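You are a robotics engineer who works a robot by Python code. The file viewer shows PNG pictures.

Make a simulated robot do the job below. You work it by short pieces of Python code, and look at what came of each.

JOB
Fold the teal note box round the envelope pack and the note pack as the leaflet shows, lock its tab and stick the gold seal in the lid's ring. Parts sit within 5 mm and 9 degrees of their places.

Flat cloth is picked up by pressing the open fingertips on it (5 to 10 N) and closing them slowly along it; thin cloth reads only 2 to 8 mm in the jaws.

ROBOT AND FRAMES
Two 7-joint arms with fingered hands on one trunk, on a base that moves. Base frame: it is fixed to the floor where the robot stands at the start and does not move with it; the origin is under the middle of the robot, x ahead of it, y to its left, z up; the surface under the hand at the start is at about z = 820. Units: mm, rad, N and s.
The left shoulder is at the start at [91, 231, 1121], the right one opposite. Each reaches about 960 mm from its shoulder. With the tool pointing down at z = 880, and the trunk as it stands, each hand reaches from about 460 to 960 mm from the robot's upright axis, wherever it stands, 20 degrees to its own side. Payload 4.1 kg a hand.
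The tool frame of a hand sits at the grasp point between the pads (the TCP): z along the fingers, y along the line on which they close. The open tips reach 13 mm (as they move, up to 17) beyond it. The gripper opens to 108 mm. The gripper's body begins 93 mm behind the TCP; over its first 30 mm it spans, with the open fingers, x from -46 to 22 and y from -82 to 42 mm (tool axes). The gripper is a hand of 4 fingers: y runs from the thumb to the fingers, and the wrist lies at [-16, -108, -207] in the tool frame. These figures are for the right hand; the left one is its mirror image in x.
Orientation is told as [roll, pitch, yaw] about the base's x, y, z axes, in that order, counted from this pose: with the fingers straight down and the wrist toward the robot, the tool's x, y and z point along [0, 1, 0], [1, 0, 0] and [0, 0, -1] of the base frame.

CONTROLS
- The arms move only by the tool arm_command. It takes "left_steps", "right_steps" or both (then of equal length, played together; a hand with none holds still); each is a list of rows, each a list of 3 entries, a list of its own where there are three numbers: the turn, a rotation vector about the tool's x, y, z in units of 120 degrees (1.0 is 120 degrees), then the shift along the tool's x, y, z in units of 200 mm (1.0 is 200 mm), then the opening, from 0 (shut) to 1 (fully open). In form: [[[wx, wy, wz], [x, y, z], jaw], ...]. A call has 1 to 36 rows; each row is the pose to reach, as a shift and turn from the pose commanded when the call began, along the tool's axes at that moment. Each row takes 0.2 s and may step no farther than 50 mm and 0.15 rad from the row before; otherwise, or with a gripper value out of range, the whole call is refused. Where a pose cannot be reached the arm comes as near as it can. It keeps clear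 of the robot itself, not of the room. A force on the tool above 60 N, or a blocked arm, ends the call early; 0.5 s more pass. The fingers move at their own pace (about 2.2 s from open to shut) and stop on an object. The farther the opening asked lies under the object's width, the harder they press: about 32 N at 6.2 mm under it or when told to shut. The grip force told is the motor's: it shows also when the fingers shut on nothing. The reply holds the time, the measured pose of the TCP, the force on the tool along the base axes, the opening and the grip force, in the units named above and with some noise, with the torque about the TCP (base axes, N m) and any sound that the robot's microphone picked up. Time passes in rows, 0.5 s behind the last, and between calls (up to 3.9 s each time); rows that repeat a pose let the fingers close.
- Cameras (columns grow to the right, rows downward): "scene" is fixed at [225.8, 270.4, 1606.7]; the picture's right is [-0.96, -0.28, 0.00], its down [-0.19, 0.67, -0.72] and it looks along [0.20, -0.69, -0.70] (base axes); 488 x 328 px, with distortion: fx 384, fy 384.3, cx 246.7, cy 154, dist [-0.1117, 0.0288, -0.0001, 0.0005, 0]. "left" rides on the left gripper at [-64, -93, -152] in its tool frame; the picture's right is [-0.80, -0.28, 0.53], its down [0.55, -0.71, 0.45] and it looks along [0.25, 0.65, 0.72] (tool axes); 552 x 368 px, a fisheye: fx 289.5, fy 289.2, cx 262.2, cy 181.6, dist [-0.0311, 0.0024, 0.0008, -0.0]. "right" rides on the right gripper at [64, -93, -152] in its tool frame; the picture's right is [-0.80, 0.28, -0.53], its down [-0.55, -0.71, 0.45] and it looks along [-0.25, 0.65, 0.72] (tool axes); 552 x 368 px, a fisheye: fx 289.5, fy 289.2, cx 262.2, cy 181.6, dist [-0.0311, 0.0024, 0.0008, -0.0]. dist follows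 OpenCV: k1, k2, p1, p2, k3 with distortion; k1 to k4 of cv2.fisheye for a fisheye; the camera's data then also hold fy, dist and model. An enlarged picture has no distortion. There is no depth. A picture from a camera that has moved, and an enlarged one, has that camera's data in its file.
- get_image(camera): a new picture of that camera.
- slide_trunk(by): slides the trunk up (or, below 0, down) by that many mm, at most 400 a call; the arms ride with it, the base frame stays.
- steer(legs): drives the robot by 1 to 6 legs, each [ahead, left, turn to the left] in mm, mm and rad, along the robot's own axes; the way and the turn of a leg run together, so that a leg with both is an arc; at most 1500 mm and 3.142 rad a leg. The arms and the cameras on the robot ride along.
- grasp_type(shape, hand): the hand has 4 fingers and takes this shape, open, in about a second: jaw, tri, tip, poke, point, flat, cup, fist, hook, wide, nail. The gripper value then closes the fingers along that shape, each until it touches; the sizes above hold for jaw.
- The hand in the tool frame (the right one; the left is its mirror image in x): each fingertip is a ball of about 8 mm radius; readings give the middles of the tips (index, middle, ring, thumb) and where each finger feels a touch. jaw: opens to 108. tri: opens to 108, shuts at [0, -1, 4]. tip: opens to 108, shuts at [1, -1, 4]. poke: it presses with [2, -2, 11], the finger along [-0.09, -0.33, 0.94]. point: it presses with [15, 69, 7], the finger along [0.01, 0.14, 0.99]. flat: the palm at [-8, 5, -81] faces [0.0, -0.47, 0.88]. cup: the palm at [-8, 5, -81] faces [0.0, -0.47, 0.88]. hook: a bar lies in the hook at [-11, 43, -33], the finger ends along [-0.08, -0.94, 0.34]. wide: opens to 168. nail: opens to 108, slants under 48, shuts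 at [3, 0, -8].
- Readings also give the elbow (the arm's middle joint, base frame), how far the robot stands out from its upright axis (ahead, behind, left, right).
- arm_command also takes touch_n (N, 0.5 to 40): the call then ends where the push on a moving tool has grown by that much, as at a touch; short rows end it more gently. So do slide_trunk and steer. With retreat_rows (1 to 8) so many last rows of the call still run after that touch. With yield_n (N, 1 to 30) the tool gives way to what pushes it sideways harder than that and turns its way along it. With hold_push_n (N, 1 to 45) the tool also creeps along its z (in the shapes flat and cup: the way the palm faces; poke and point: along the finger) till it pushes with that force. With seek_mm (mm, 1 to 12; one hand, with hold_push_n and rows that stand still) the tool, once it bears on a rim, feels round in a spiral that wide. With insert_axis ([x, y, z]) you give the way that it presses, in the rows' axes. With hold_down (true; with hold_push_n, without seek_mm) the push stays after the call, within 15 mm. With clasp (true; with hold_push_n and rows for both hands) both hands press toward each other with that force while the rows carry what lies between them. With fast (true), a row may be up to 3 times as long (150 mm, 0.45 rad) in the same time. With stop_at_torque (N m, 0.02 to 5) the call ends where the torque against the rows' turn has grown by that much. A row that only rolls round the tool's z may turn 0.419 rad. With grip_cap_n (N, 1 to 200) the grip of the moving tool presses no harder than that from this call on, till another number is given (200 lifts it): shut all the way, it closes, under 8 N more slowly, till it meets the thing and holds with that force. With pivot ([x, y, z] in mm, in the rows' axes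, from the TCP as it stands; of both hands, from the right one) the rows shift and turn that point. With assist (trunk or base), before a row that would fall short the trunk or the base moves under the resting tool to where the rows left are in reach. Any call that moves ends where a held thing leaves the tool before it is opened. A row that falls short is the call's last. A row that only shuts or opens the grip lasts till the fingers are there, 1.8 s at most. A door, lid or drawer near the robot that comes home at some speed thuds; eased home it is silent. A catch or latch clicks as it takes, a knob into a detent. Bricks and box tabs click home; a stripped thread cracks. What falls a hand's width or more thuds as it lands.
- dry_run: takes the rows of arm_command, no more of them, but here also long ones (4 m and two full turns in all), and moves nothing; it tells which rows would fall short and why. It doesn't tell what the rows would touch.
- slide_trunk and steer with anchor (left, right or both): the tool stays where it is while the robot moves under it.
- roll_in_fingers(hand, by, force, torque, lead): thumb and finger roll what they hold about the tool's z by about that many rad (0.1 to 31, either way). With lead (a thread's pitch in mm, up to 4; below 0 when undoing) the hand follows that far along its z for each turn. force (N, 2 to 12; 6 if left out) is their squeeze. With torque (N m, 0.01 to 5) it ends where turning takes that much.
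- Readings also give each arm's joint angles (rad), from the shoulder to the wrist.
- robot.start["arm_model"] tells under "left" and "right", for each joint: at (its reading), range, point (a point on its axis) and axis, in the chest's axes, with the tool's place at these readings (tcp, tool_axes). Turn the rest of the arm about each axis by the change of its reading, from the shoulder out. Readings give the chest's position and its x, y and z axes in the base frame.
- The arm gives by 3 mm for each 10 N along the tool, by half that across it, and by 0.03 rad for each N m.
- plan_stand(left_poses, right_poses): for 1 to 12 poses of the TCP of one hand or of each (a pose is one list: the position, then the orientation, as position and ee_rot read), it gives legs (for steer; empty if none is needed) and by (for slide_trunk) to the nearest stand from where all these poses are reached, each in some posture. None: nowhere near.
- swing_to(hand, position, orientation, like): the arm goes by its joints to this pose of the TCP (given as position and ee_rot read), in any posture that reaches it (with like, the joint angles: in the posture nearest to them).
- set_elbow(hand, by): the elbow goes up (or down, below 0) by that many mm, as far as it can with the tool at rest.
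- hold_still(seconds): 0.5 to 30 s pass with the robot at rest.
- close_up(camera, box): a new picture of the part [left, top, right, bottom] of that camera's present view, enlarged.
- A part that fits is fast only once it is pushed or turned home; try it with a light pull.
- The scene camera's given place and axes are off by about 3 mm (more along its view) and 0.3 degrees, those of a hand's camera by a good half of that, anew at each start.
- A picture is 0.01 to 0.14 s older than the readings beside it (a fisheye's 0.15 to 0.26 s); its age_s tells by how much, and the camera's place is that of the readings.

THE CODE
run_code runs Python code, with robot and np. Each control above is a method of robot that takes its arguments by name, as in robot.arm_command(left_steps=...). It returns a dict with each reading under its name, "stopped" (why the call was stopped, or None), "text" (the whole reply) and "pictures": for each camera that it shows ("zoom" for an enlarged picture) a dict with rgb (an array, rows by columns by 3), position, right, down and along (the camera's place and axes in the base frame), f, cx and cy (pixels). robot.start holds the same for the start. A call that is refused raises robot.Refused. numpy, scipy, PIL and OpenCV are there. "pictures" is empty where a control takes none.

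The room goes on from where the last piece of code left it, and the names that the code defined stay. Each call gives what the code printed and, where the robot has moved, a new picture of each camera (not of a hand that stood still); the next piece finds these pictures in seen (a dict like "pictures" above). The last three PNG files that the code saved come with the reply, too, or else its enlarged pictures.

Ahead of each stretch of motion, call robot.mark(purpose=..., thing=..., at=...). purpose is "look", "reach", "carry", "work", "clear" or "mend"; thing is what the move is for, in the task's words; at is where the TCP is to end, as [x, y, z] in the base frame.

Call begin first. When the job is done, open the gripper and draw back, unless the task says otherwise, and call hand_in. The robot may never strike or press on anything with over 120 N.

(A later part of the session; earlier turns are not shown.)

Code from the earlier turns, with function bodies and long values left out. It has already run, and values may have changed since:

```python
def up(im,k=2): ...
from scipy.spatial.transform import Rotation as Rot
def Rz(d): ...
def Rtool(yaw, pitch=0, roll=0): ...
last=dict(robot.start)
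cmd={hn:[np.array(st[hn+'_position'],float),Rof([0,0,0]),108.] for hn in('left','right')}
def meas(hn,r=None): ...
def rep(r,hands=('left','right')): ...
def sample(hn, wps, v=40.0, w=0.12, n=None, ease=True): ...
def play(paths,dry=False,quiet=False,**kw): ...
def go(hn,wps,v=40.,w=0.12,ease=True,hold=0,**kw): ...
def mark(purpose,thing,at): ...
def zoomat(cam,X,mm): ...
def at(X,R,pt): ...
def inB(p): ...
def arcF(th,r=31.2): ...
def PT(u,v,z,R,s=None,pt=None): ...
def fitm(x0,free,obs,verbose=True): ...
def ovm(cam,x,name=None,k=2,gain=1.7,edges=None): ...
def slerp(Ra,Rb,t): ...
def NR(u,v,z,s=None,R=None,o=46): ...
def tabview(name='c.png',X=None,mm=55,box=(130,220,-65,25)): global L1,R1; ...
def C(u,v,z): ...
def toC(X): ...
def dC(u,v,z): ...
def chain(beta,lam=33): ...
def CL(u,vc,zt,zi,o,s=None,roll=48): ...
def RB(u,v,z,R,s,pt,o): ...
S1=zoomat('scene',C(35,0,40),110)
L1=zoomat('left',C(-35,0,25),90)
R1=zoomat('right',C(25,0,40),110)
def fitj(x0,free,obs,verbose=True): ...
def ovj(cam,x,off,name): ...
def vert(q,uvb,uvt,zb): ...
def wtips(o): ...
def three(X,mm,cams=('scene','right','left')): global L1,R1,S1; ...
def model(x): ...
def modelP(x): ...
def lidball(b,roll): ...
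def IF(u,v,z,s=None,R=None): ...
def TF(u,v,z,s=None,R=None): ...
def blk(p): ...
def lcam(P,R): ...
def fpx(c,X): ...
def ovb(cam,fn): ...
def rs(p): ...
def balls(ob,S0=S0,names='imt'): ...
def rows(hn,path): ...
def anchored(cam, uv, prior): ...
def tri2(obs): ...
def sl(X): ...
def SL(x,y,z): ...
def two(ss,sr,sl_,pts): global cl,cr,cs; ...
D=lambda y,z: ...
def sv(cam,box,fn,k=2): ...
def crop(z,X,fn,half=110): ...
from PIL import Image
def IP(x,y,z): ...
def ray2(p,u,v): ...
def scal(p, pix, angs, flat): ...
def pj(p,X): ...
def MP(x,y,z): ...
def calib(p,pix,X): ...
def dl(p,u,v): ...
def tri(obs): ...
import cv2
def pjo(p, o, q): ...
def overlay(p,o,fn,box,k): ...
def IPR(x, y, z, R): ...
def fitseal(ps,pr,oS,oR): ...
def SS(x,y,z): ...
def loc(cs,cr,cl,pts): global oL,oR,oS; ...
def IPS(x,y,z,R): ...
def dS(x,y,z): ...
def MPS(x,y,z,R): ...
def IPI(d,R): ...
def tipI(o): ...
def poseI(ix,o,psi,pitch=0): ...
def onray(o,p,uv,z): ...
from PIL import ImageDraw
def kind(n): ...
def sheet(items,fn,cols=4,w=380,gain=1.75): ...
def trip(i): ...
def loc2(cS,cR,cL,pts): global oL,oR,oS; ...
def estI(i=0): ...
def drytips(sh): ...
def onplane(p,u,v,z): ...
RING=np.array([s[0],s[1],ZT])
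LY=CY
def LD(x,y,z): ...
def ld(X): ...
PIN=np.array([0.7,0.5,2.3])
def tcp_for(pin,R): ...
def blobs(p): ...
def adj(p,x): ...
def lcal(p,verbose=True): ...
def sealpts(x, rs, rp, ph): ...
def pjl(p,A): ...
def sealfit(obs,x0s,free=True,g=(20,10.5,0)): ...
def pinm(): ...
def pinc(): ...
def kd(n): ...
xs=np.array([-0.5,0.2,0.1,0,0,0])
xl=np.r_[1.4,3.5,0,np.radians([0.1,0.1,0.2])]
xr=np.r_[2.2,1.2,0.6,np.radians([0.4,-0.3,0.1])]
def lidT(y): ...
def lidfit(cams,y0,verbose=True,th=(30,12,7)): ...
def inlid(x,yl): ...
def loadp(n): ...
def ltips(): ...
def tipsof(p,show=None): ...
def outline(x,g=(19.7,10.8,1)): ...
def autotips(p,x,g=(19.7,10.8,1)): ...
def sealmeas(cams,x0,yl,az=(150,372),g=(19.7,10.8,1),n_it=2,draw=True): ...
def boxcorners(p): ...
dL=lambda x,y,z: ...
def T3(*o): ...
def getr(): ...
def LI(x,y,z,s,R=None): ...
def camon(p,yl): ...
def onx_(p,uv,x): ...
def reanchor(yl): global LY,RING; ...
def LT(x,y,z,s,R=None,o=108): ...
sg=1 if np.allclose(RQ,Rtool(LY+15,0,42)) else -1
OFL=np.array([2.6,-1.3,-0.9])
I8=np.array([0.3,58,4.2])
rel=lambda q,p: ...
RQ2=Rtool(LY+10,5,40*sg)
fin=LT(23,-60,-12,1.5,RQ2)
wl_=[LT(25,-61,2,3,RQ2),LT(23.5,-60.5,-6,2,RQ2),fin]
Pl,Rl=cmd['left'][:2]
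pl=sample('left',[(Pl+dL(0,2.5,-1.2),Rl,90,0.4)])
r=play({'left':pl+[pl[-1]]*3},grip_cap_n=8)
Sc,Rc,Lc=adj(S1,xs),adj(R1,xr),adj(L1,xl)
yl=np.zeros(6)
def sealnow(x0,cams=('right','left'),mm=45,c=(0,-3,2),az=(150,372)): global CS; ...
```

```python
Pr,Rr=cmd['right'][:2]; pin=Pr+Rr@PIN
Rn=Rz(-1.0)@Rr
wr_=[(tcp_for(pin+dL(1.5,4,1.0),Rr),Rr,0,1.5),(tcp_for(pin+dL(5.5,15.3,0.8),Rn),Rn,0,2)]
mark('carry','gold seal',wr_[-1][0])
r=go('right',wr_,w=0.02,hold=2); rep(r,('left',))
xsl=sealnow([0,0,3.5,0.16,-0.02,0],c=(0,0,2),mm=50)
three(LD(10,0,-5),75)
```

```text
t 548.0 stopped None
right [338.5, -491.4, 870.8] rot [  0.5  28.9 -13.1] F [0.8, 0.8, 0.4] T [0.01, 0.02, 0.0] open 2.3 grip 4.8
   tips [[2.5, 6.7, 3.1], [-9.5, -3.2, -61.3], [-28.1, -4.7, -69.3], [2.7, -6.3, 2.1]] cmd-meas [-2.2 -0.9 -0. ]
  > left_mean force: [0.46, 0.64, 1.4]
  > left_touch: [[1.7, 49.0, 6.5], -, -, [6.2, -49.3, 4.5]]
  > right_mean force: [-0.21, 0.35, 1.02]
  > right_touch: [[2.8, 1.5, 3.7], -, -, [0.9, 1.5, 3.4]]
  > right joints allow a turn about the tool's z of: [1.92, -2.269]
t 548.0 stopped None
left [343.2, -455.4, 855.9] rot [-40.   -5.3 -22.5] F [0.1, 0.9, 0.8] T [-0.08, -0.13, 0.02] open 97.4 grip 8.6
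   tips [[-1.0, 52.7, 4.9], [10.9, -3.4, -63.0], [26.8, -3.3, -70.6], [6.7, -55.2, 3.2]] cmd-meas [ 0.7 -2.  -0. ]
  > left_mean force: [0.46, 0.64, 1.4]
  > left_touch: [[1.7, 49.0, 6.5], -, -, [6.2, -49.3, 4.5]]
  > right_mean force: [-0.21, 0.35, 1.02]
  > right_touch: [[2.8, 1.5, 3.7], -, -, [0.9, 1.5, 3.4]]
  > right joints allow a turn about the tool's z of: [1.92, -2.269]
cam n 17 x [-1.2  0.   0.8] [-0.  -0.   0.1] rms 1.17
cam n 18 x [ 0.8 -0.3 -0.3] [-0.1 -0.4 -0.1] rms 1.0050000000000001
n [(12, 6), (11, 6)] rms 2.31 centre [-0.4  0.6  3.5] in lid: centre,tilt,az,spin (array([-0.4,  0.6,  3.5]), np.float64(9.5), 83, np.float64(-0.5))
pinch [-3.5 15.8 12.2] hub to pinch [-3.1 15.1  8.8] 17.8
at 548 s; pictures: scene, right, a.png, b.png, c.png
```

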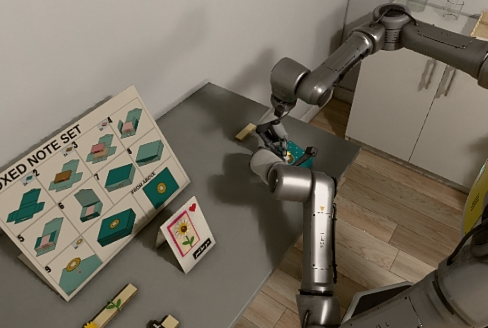

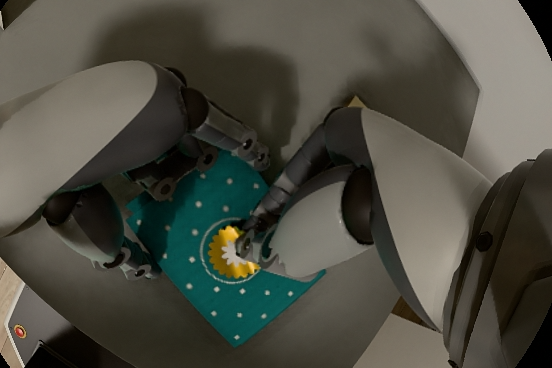

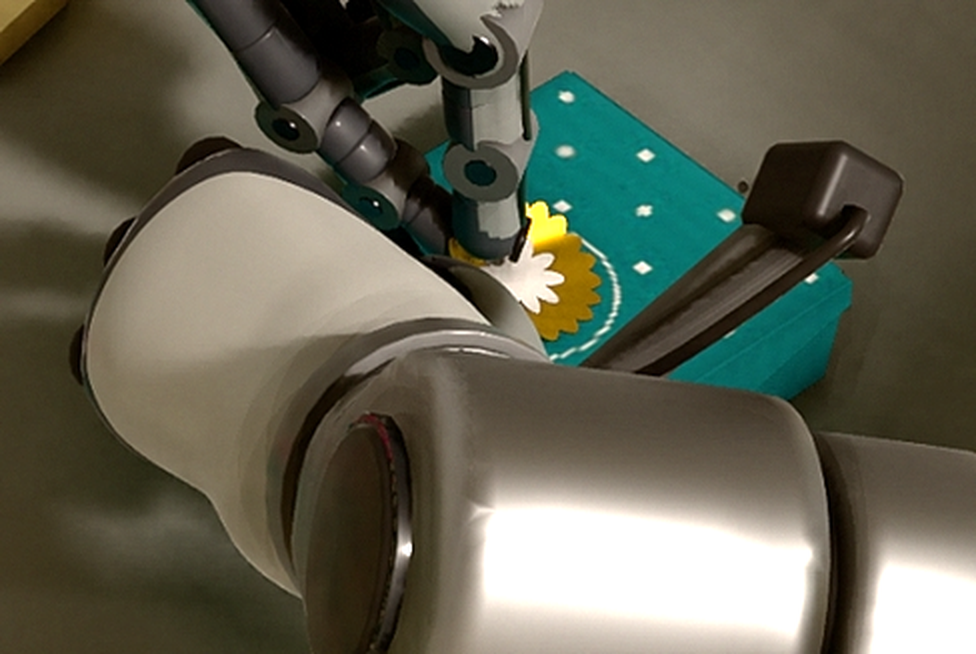

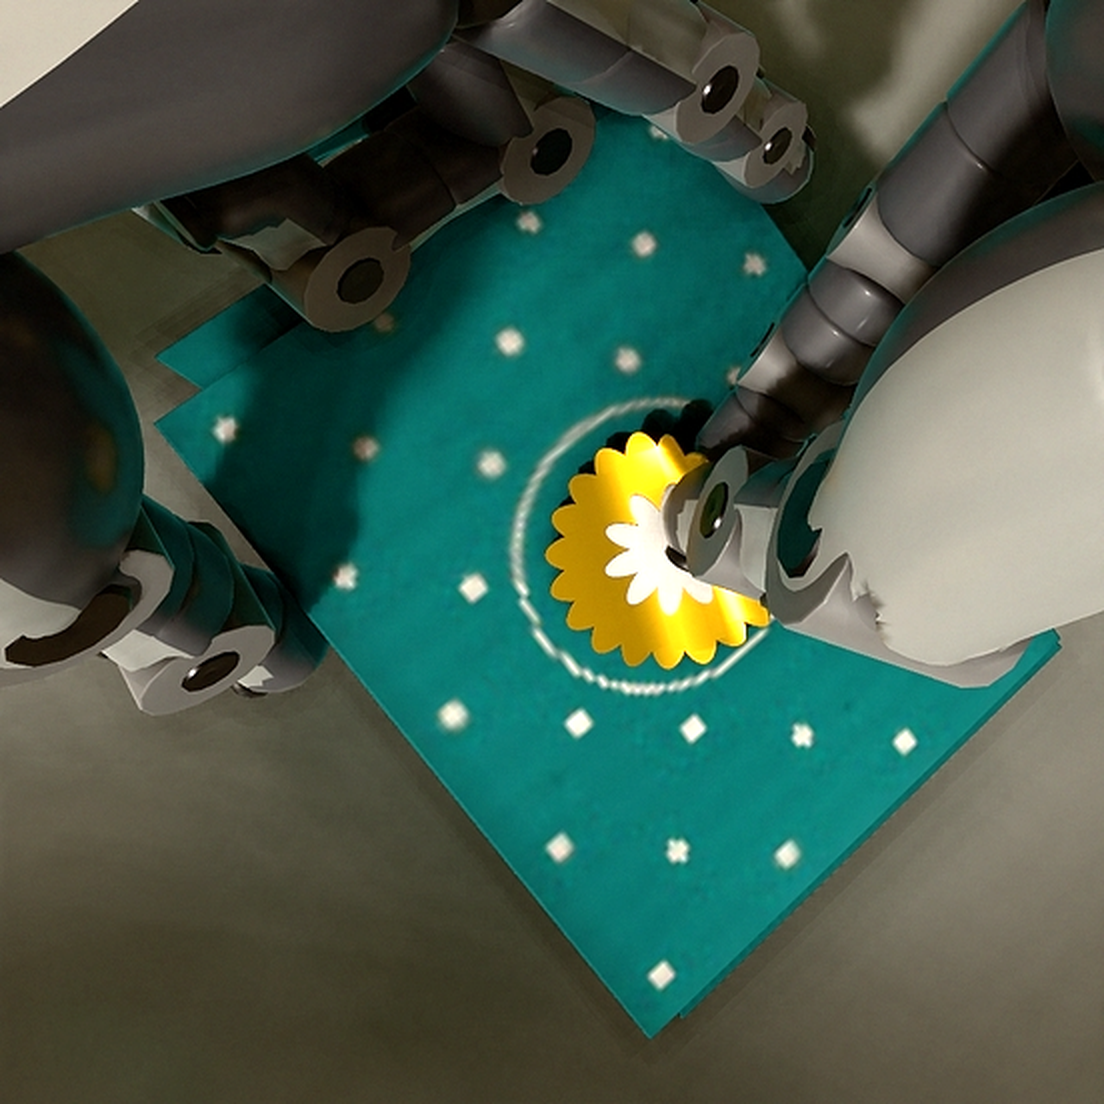

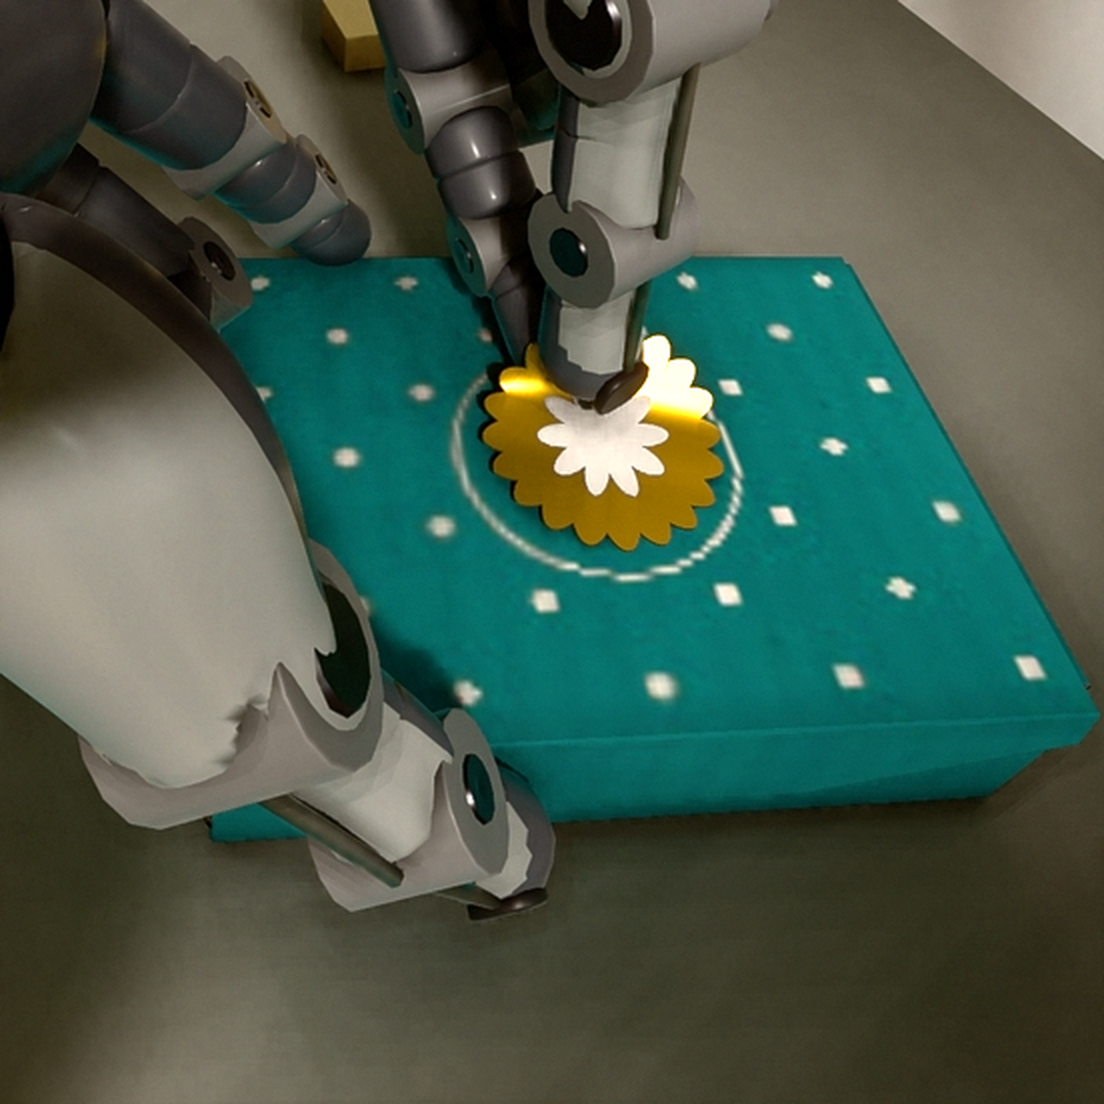

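```python
Pl,Rl=cmd['left'][:2]
RS_=Rtool(LY+4,1,40*sg); T5=np.array([4,-33,4.5]); I5=np.array([-1,32,6.])
def LS(x,y,z,s,o=50): return (at(LD(*(np.array([x,y,z])-OFL)),RS_,T5),RS_,o,s)
wl_=[(Pl+dL(0,-1.5,0.5),Rl,108,0.5),(Pl+dL(12,-2.5,2.5),Rl,108,5),(Pl+dL(58,-2,1),slerp(Rl,RS_,0.3),108,12),(LS(90,-33,-12,1)[0],RS_,85,4),LS(88,-33,-12,0.5)]
pl=sample('left',wl_,w=0.04); print(len(pl))
for q in pl[::2]:
    hf=q[2]/2+8; print(round(q[2]),rel(q,[0,hf-2,4.5]),rel(q,[7,-hf,2.5]))
play({'left':pl},dry=True)
```

```text
19
94 [37.4 52.6 -0.1] [ 22.2 -53.7 -12.5]
102 [38.2 55.9  0.5] [ 21.4 -58.4 -12.6]
108 [40.2 58.3  1.3] [ 22.2 -61.8 -12.3]
108 [50.8 57.6  3. ] [ 32.8 -62.6 -10.6]
108 [75.1 57.5  1.9] [ 59.5 -63.1 -10.4]
107 [94.8 58.  -0. ] [ 82.2 -62.1 -10.8]
90 [93.6 51.  -6.8] [ 90.7 -53.3 -12.7]
75 [92.2 43.6 -8.1] [ 92.7 -45.9 -12.6]
62 [91.3 37.  -8.2] [ 92.6 -39.3 -12.5]
50 [89.4 31.  -8.3] [ 91.6 -33.2 -12.4]
every row is in reach
left fingertips at the last pose, as now bent (base frame): [[420.0, -435.0, 850.0], [397.0, -362.0, 894.0], [405.0, -346.0, 889.0], [331.0, -375.0, 844.0]]
at 548 s; pictures: scene
```

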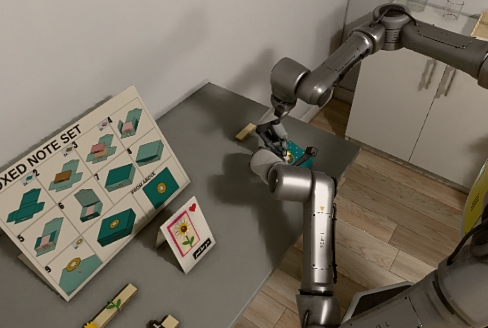

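```python
pl=[(q[0],q[1],108 if i<6 else q[2]) for i,q in enumerate(pl)]
mark('clear','teal note box',pl[-1][0])
r=play({'left':pl+[pl[-1]]*2}); rep(r,('right',))
print(ltips())
xsl=sealnow(xsl,cams=('right','scene'),c=(0,0,2),mm=50)
three(LD(10,-5,-5),75)
```

```text
t 555.9 stopped None
left [377.0, -405.4, 850.8] rot [-39.9  -1.2 -30. ] F [0.0, 0.6, 0.7] T [-0.01, 0.03, -0.02] open 49.9 grip 0.0
   tips [[-0.4, 31.9, 3.8], [10.2, -3.7, -51.0], [26.8, -7.7, -59.9], [2.5, -32.9, 3.4]] cmd-meas [ 0.3 -1.8  1. ]
  > left_mean force: [-0.12, 0.04, 0.11]
  > right_mean force: [0.36, -0.23, 0.82]
  > right_touch: [[1.7, 2.5, 3.9], -, -, [1.0, 1.5, 3.4]]
  > left joints allow a turn about the tool's z of: [3.665, -2.094]
t 555.9 stopped None
right [338.5, -491.1, 870.7] rot [  0.3  28.9 -13.1] F [0.6, 0.0, -0.1] T [0.0, 0.01, -0.01] open 2.9 grip 4.5
   tips [[2.5, 6.7, 3.1], [-9.5, -3.2, -61.3], [-27.2, -5.9, -68.8], [0.9, -6.1, 1.4]] cmd-meas [-2.2 -1.2  0.1]
  > left_mean force: [-0.12, 0.04, 0.11]
  > right_mean force: [0.36, -0.23, 0.82]
  > right_touch: [[1.7, 2.5, 3.9], -, -, [1.0, 1.5, 3.4]]
  > left joints allow a turn about the tool's z of: [3.665, -2.094]
(array([88.5, 31.9, -7.5]), array([ 86. , -32.8, -10.4]))
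cam n 17 x [-1.   0.   0.3] [-0.1  0.   0.1] rms 0.9450000000000001
cam n 22 x [-4.6  3.1 -1.1] [-0.1 -0.2  0.1] rms 0.9750000000000001
n [(12, 6), (9, 4)] rms 2.65 centre [-0.3  0.4  3.9] in lid: centre,tilt,az,spin (array([-0.3,  0.4,  3.9]), np.float64(10.7), 82, np.float64(-0.4))
pinch [-3.3 15.6 12.1] hub to pinch [-3.  15.2  8.2] 17.5
at 556 s; pictures: scene, left, a.png, b.png, c.png
```

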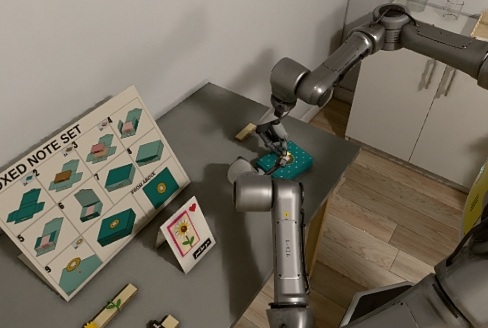

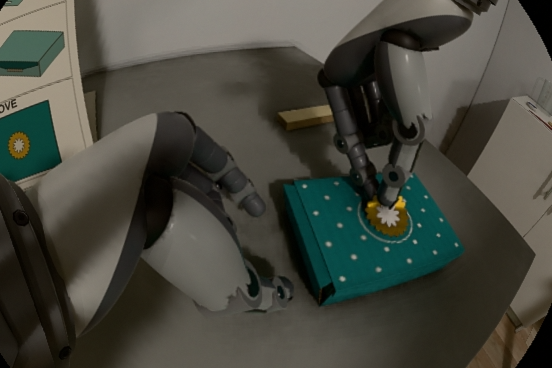

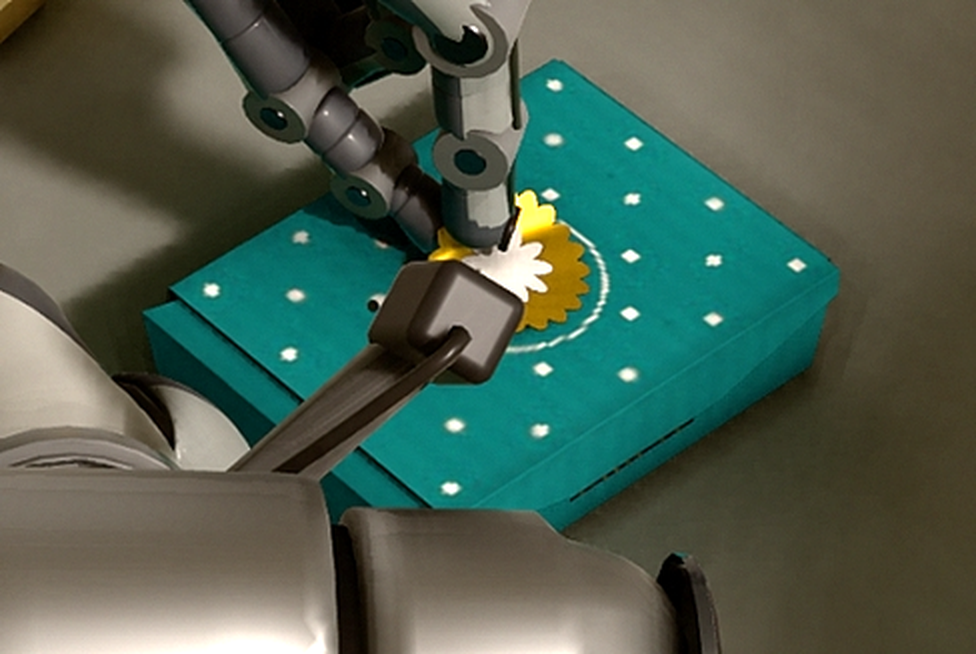

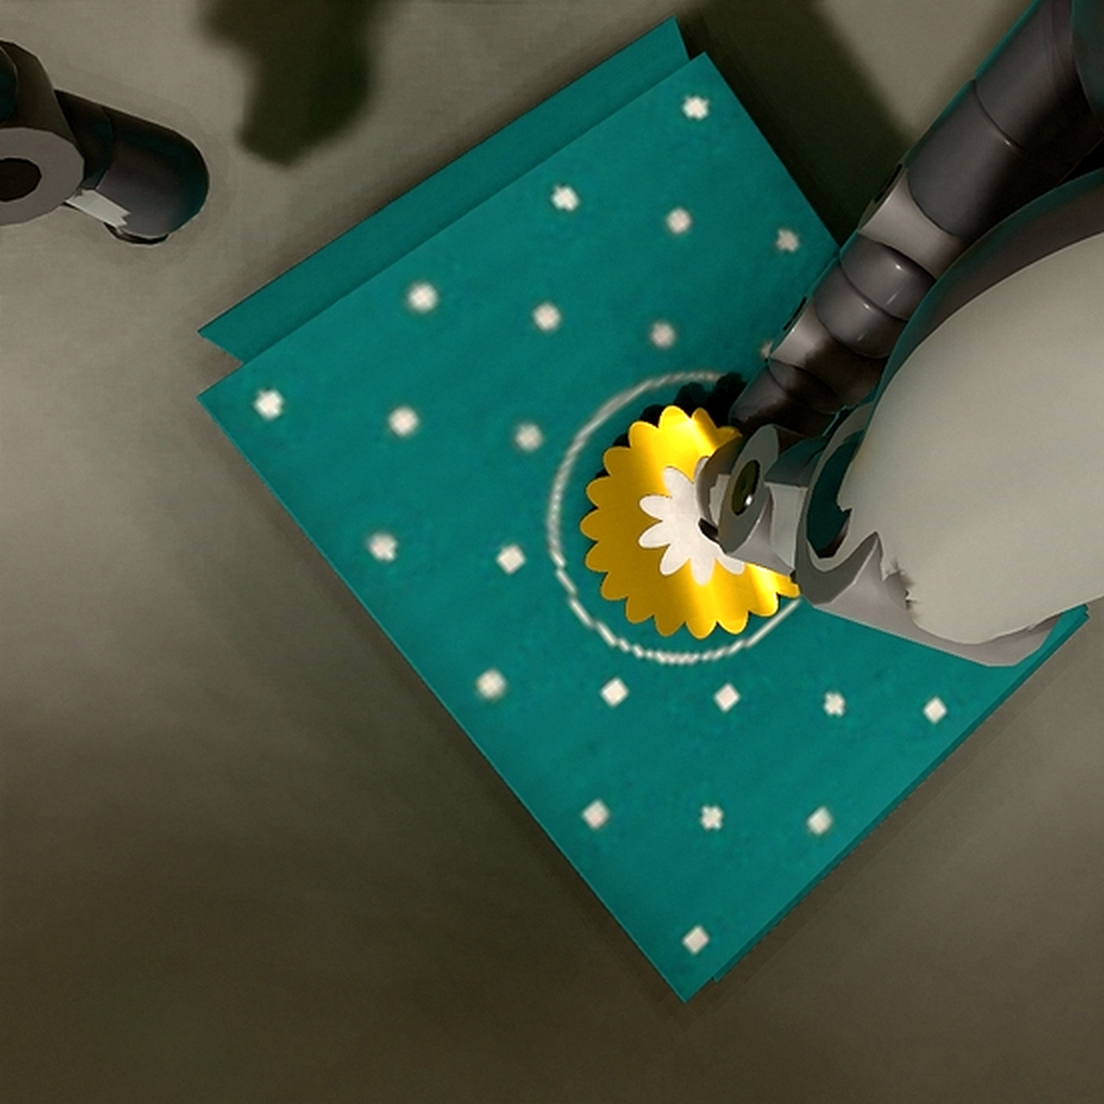

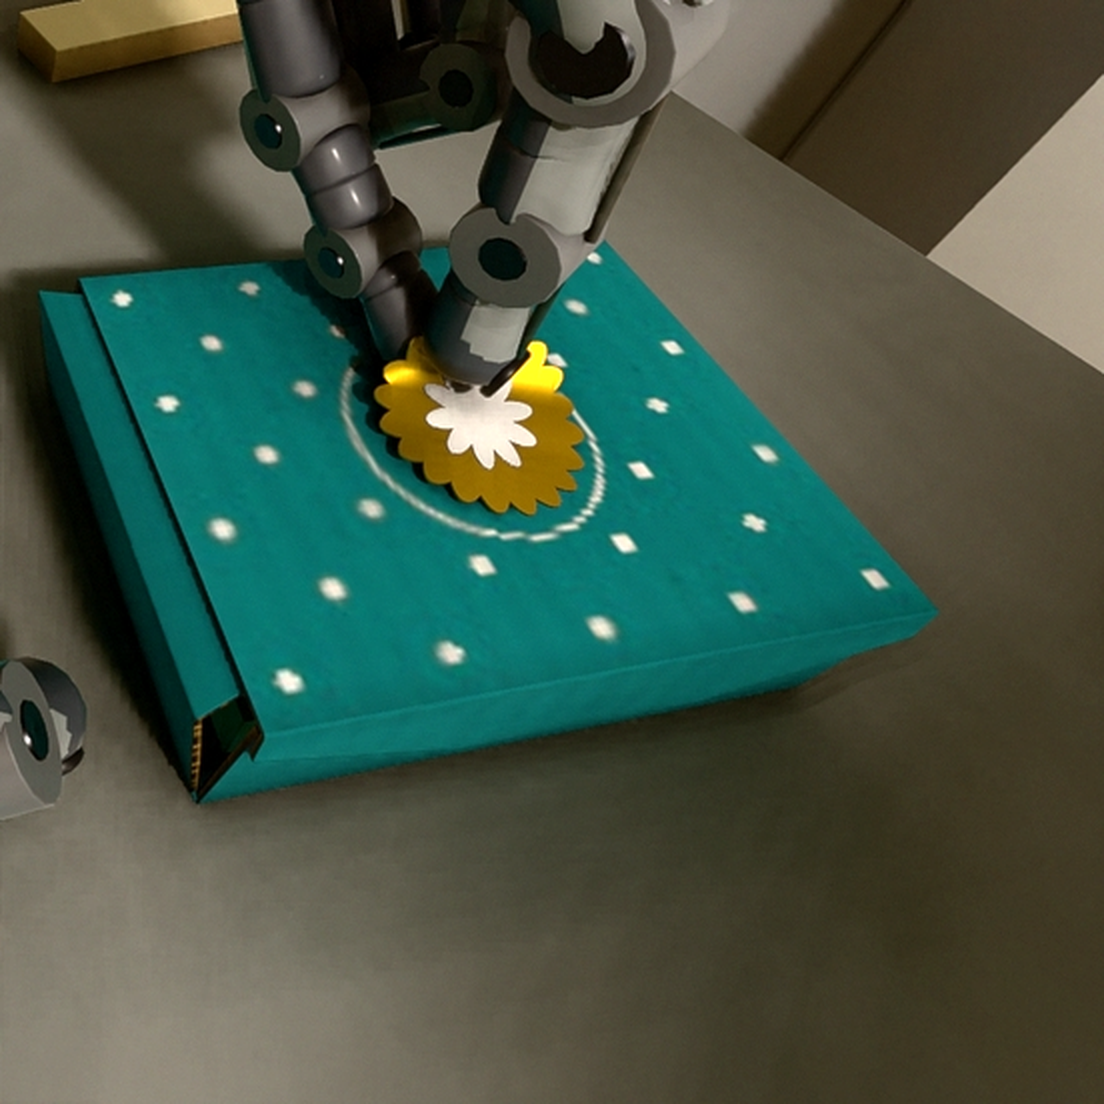

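```python
IC=np.array([2.3,6.6,3.2])
Pr,Rr=cmd['right'][:2]; ic0=Pr+Rr@IC; YR=np.degrees(np.arctan2(Rr[1,1],Rr[0,1])); print('yaw',YR,YR-LY)
uy=np.array([np.cos(np.radians(YR)),np.sin(np.radians(YR)),0])
def RI(pitch,dy,dz,s=1.0,dx=0,o=0):
    R=Rtool(YR,pitch,0); return (at(ic0+uy*dy+dL(dx,0,dz),R,IC),R,o,s)
print(np.degrees(Rot.from_matrix(Rr.T@RI(-29,0,0)[1]).magnitude()))
wr_=[RI(-12,-0.7,0.0)]
go('right',wr_+[RI(3,-1.5,0)],w=0.035,dry=True)
mark('carry','gold seal',wr_[-1][0])
r=go('right',wr_,w=0.035,hold=2)
xsl=sealnow(xsl,cams=('right','left'),c=(0,0,2),mm=50)
print('index c',ld(meas('right')[0]+meas('right')[1]@np.array(last['right_fingertips'][0])))
three(LD(0,3,5),35,cams=('left','right'))
```

```text
yaw -12.68830240438337 21.691047426598416
5.109554088792375e-15
every row is in reach
right fingertips at the last pose, as now bent (base frame): [[342.0, -488.0, 864.0], [326.0, -496.0, 928.0], [318.0, -513.0, 936.0], [329.0, -486.0, 865.0]]
t 558.8 stopped None
right [336.0, -487.4, 869.8] rot [  0.3  11.6 -13.4] F [0.2, -0.9, 0.5] T [0.05, 0.0, 0.01] open 1.5 grip 4.5
   tips [[2.5, 6.7, 3.1], [-9.5, -3.2, -61.3], [-27.0, -4.8, -68.8], [1.2, -5.5, 3.1]] cmd-meas [-1.9 -4.4 -0.5]
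  > left_mean force: [0.3, 0.15, 0.16]
  > right_mean force: [0.19, -0.35, 0.38]
  > right_touch: [[1.7, 2.6, 4.6], -, -, [0.7, -0.1, 4.1]]
  > right joints allow a turn about the tool's z of: [1.745, -4.014]
cam n 18 x [-1.   2.2 -1.1] [-0.3 -0.2  0.1] rms 0.9299999999999999
cam n 20 x [-0.5 -0.9  1.2] [ 0.  -0.5  0. ] rms 1.1400000000000001
n [(13, 6), (9, 5)] rms 4.69 centre [ 0.9 -1.   1.8] in lid: centre,tilt,az,spin (array([ 0.9, -1. ,  1.8]), np.float64(6.3), 24, np.float64(4.2))
pinch [-1.4 12.1 11.1] hub to pinch [-2.3 13.1  9.3] 16.2
index c [ 2.4 17.   9.1]
at 559 s; pictures: scene, right, d.png, b.png, c.png
```

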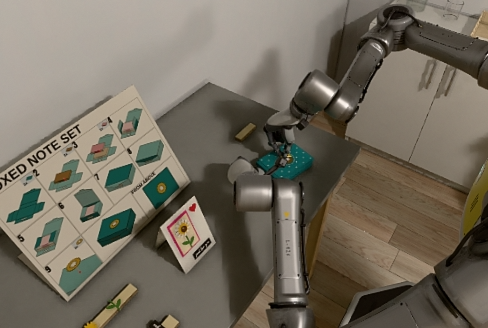

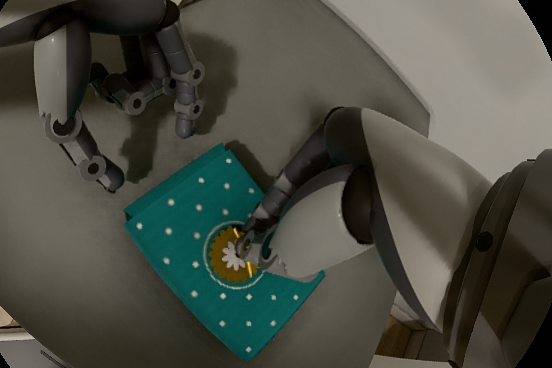

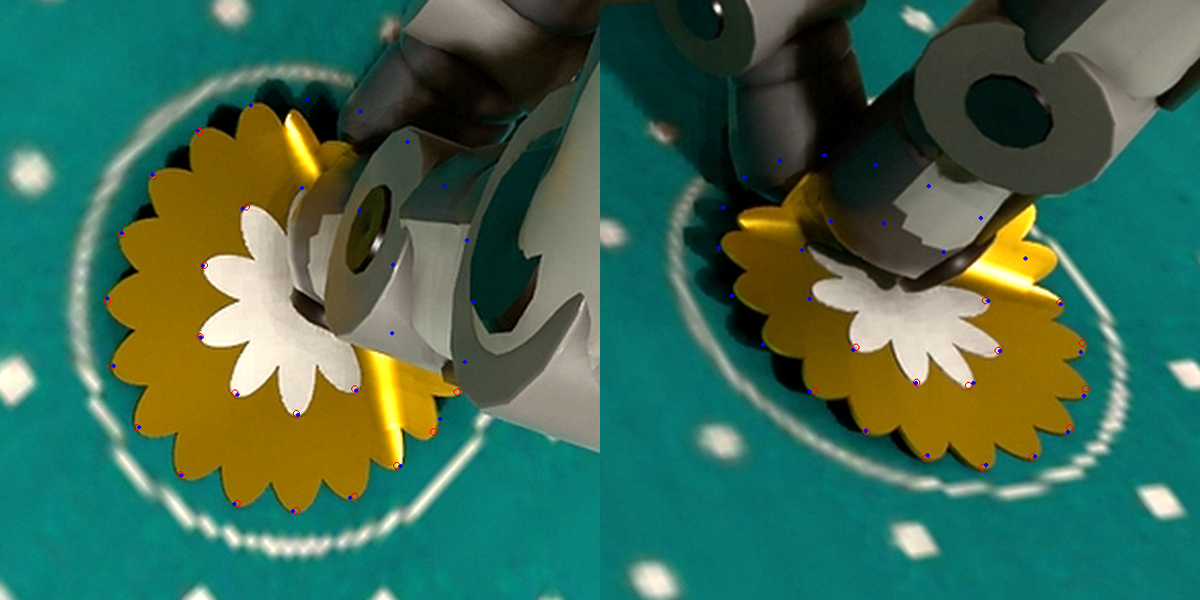

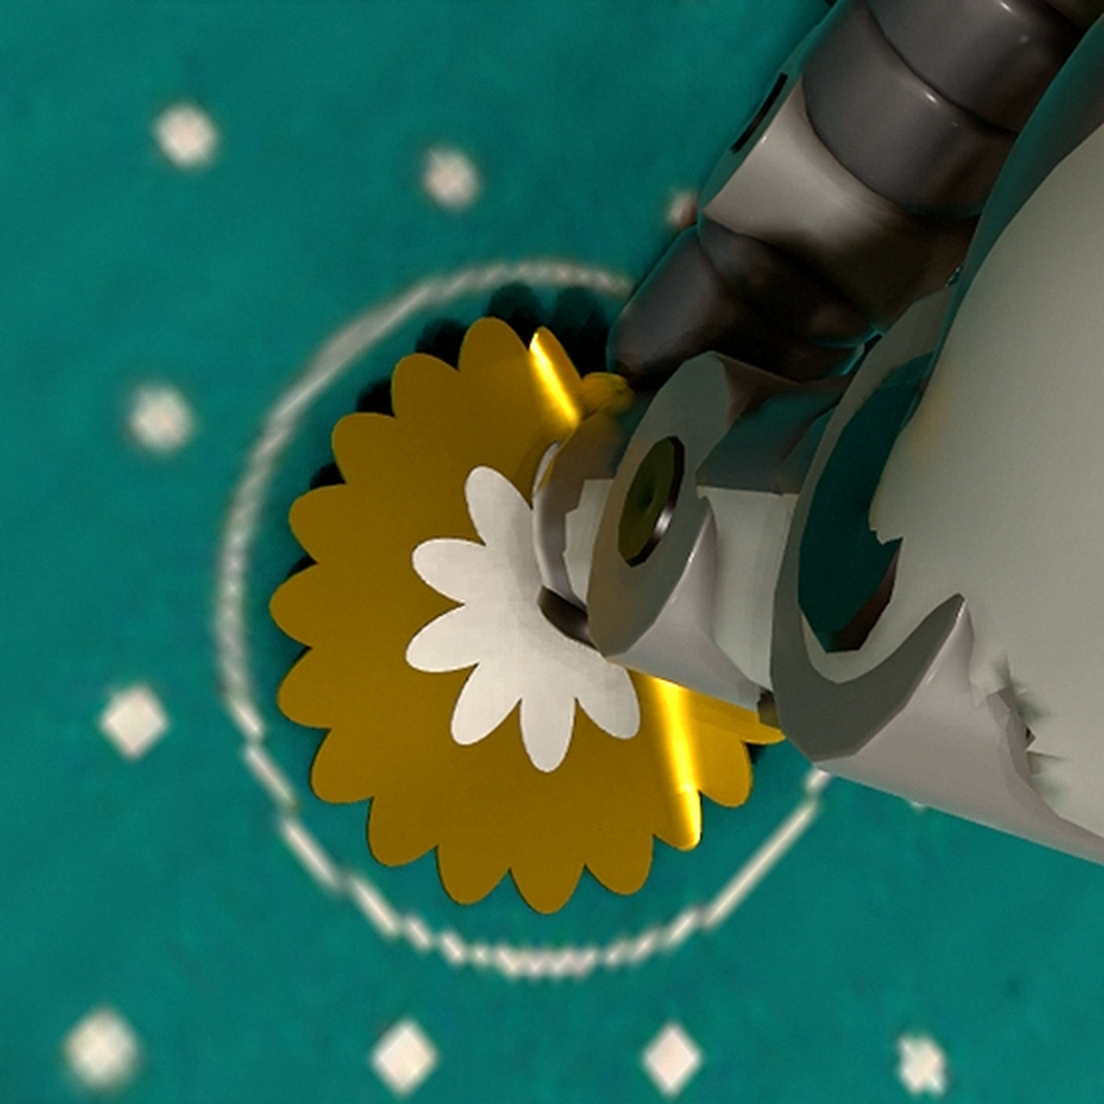

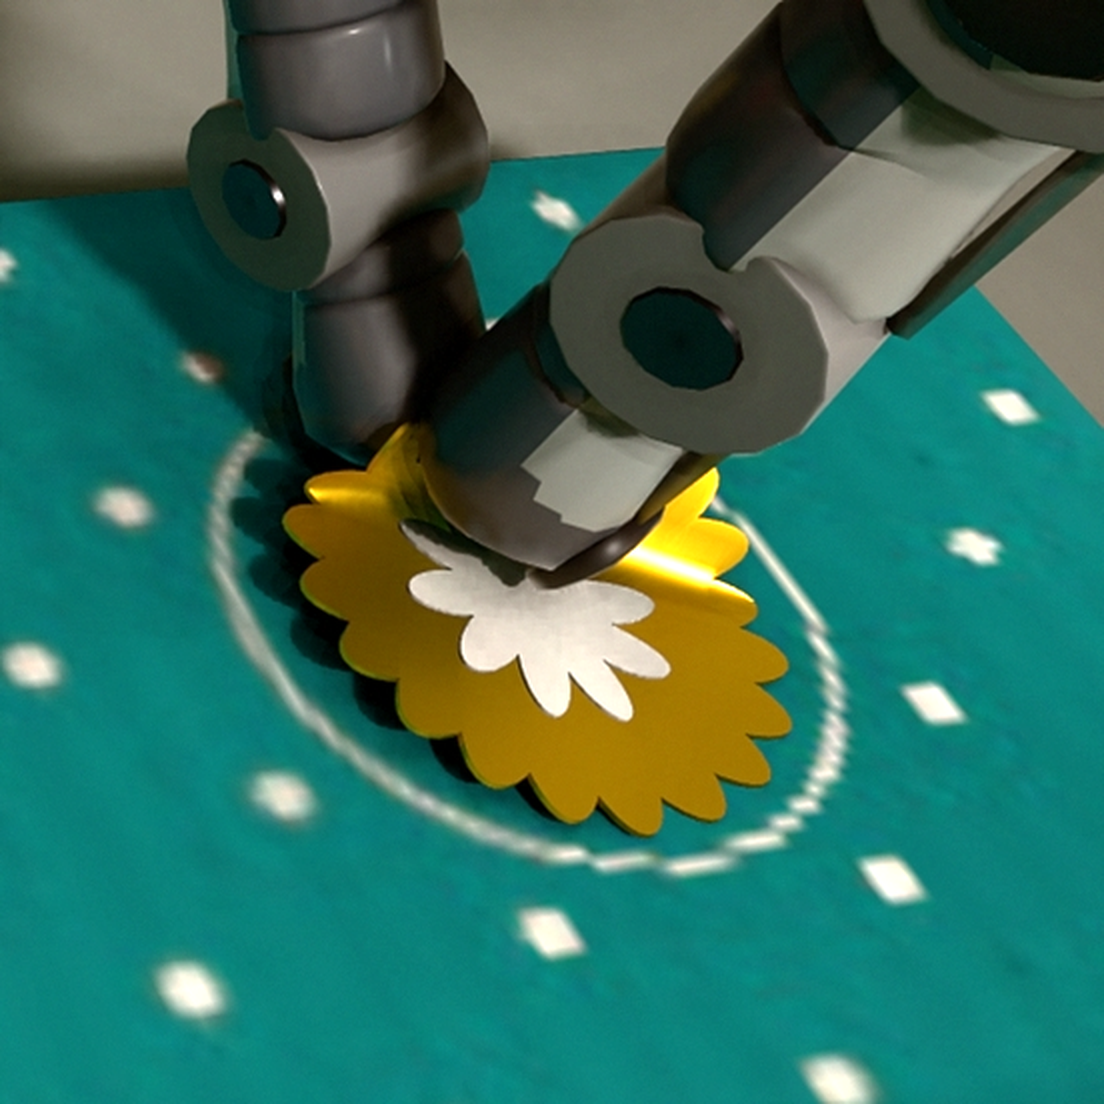

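```python
Pr,Rr=cmd['right'][:2]; ic=Pr+Rr@IC; hubc=LD(xsl[0],xsl[1],0)+(cmd['right'][0]-meas('right')[0])*[1,1,0]
dyaw=6.0
v=ic-hubc; ic0=hubc+Rz(dyaw)@v; YR=YR+dyaw; uy=np.array([np.cos(np.radians(YR)),np.sin(np.radians(YR)),0])
ic0=ic0+dL(-1.6,1.3,0)
wr_=[RI(-3,0,-0.5)]
mark('carry','gold seal',wr_[-1][0])
r=go('right',wr_,w=0.03,hold=2)
xsl=sealnow([0,0,1,0,0,0],cams=('right','left'),c=(0,0,2),mm=50,az=(165,365))
print('index c',ld(meas('right')[0]+meas('right')[1]@np.array(last['right_fingertips'][0])))
three(LD(0,3,5),35,cams=('left','right'))
```

```text
t 560.8 stopped None
right [336.2, -488.3, 870.0] rot [ 0.5  2.9 -7.8] F [0.1, 0.8, 3.7] T [0.02, 0.06, -0.01] open 1.4 grip 9.8
   tips [[1.9, 5.4, 4.1], [-9.0, -3.4, -62.9], [-26.8, -3.7, -71.0], [2.0, -6.0, 1.1]] cmd-meas [-1.6 -4.4 -2.2]
  > left_mean force: [-0.05, -0.19, -0.38]
  > right_mean force: [0.19, -0.18, 2.96]
  > right_touch: [[1.1, 1.3, 4.1], -, -, [1.5, -2.4, 7.0]]
  > right joints allow a turn about the tool's z of: [1.571, -1.047]
cam n 17 x [-1.3  2.2 -2.2] [-0.6 -0.1  0.1] rms 0.855
cam n 20 x [-0.6 -0.2  1.2] [ 0.1 -0.5  0.1] rms 1.125
n [(12, 6), (9, 5)] rms 3.7 centre [1.  1.8 1.5] in lid: centre,tilt,az,spin (array([1. , 1.8, 1.5]), np.float64(4.2), -19, np.float64(4.2))
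pinch [-1.8 13.  11.4] hub to pinch [-2.8 11.3  9.9] 15.2
index c [ 1.4 16.8  9.3]
at 561 s; pictures: scene, right, d.png, b.png, c.png
```

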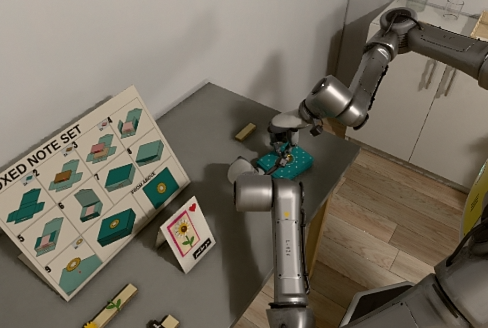

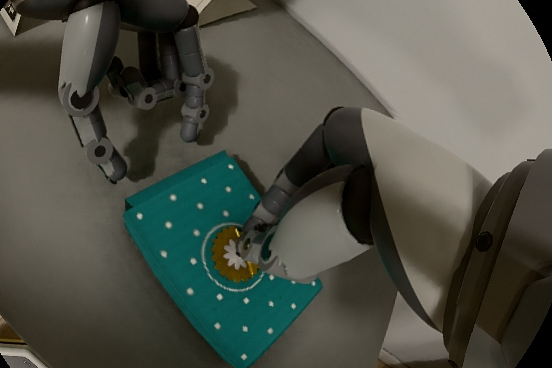

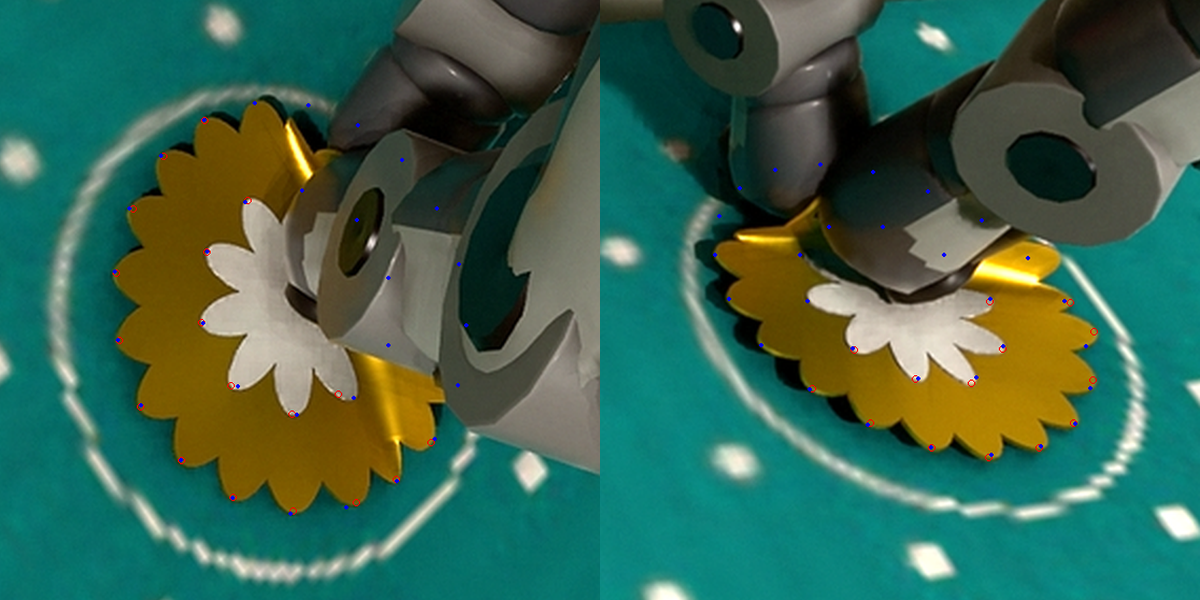

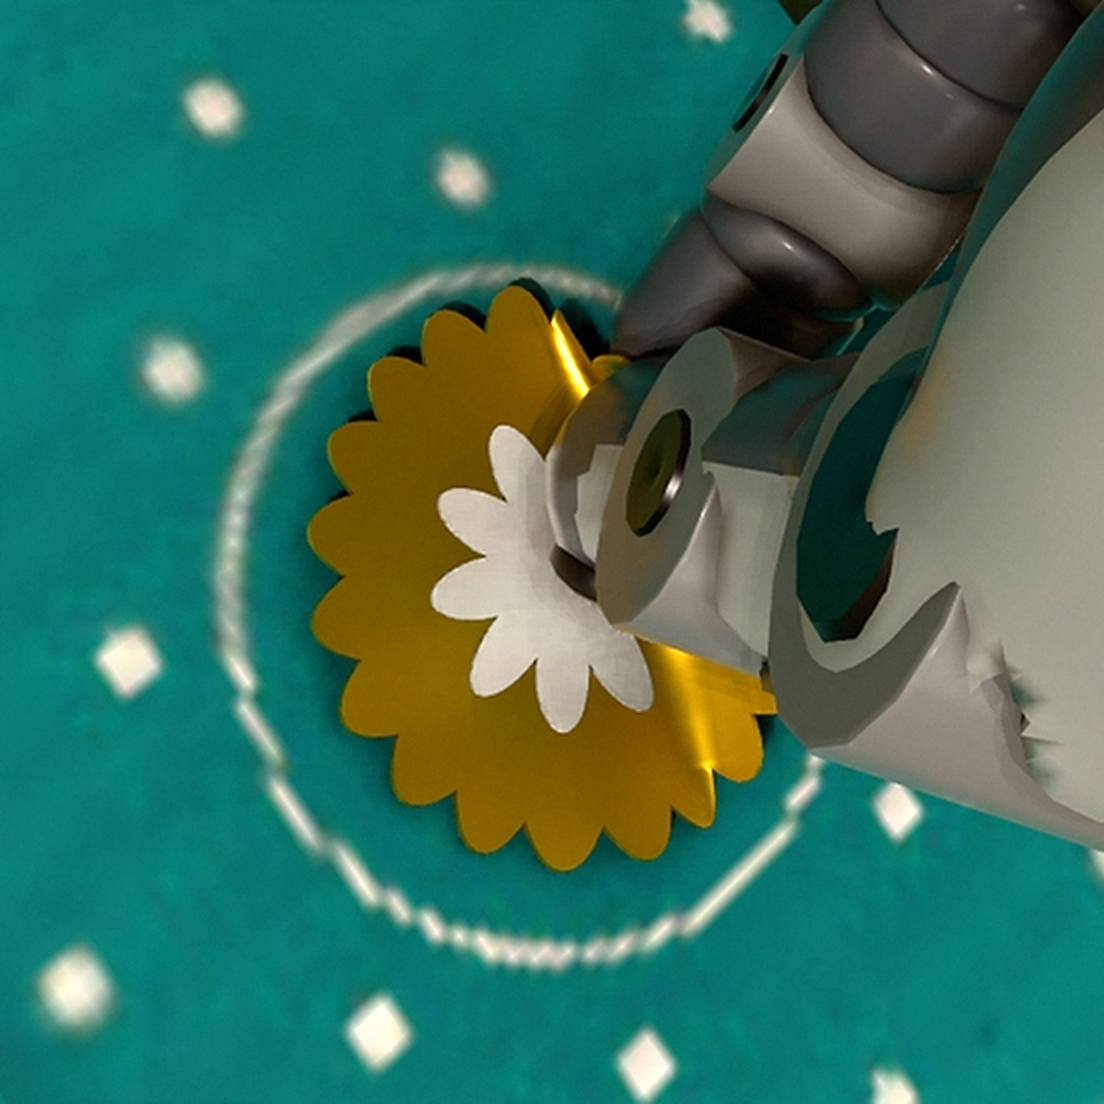

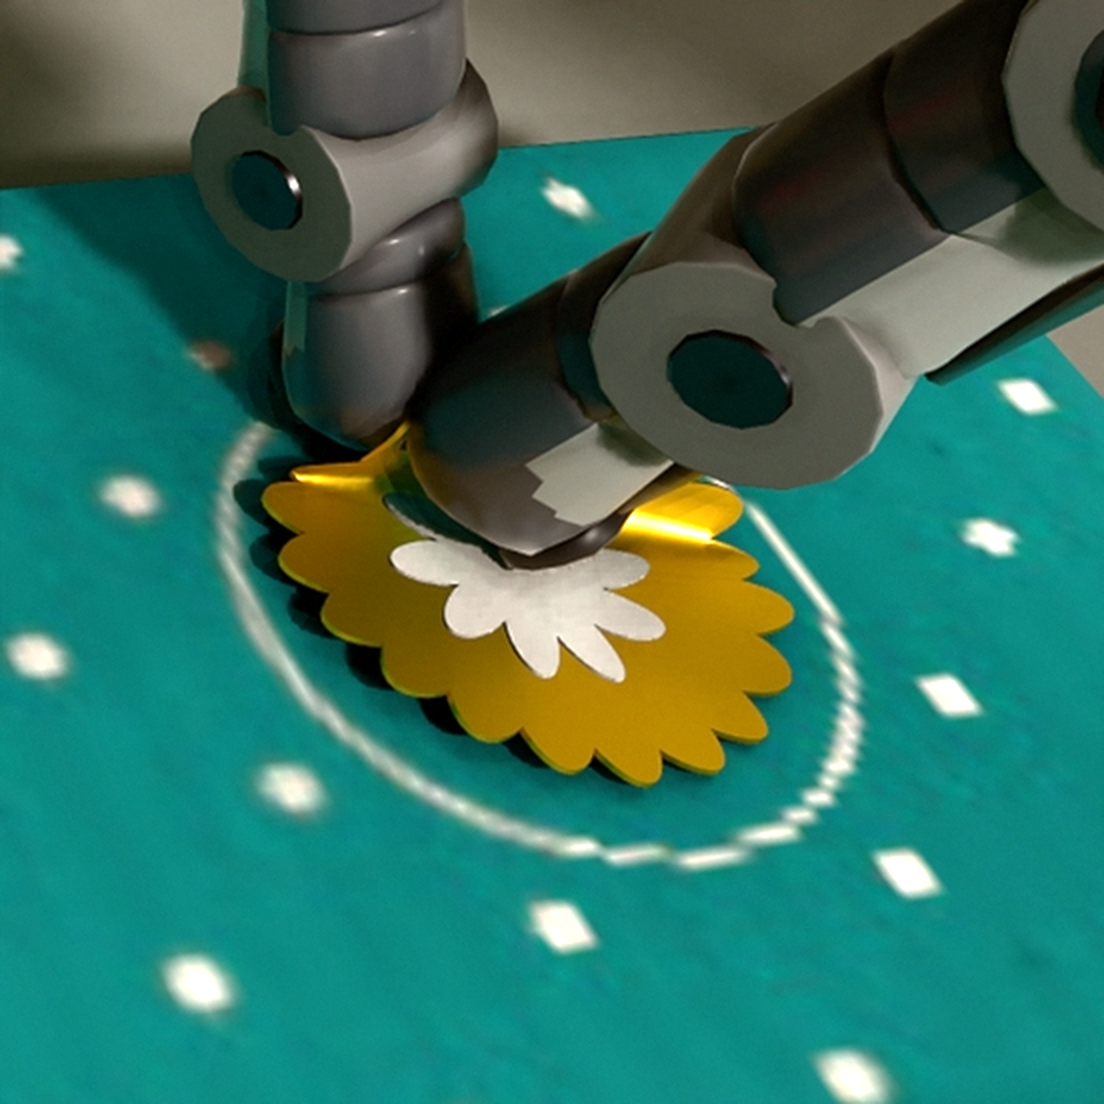

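```python
z=robot.close_up(camera='left',box=[0,95,80,200])['pictures']['zoom']
Image.fromarray(up(np.clip(z['rgb']*1.9,0,255).astype(np.uint8),2)).save('a.png'); ZL=z
for cams in (('right','left'),):
    CS=[camon(adj(zoomat(k,LD(0,0,0),55),{'scene':xs,'right':xr,'left':xl}[k]),np.zeros(6)) for k in cams]
ims=[]
for p in CS:
    xx,yy=np.meshgrid(np.linspace(32,-32,640),np.linspace(32,-32,640))
    c,s_=np.cos(np.radians(LY)),np.sin(np.radians(LY))
    X=RING+np.stack([yy*c-xx*s_,yy*s_+xx*c,0*xx+0.6],-1); d=X-p['position']; zc=d@p['along']
    U=(p['cx']+p['f']*(d@p['right'])/zc).astype(np.float32); V=(p['cy']+p['f']*(d@p['down'])/zc).astype(np.float32)
    im=Image.fromarray(np.clip(cv2.remap(p['rgb'],U,V,cv2.INTER_CUBIC)*1.75,0,255).astype(np.uint8)); dr=ImageDraw.Draw(im)
    dr.line([0,320,640,320],fill=(255,0,0)); dr.line([320,0,320,640],fill=(255,0,0))
    for rr in (197,227): dr.ellipse([320-rr,320-rr,320+rr,320+rr],outline=(255,0,0))
    ims.append(np.array(im))
Image.fromarray(np.hstack(ims)).save('b.png')
```

```text
cam n 18 x [-1.3  2.2 -2.1] [-0.6 -0.1  0.1] rms 0.8250000000000001
cam n 22 x [-0.4 -0.2  1.2] [ 0.1 -0.4  0. ] rms 1.065
at 561 s; pictures: a.png, b.png
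```

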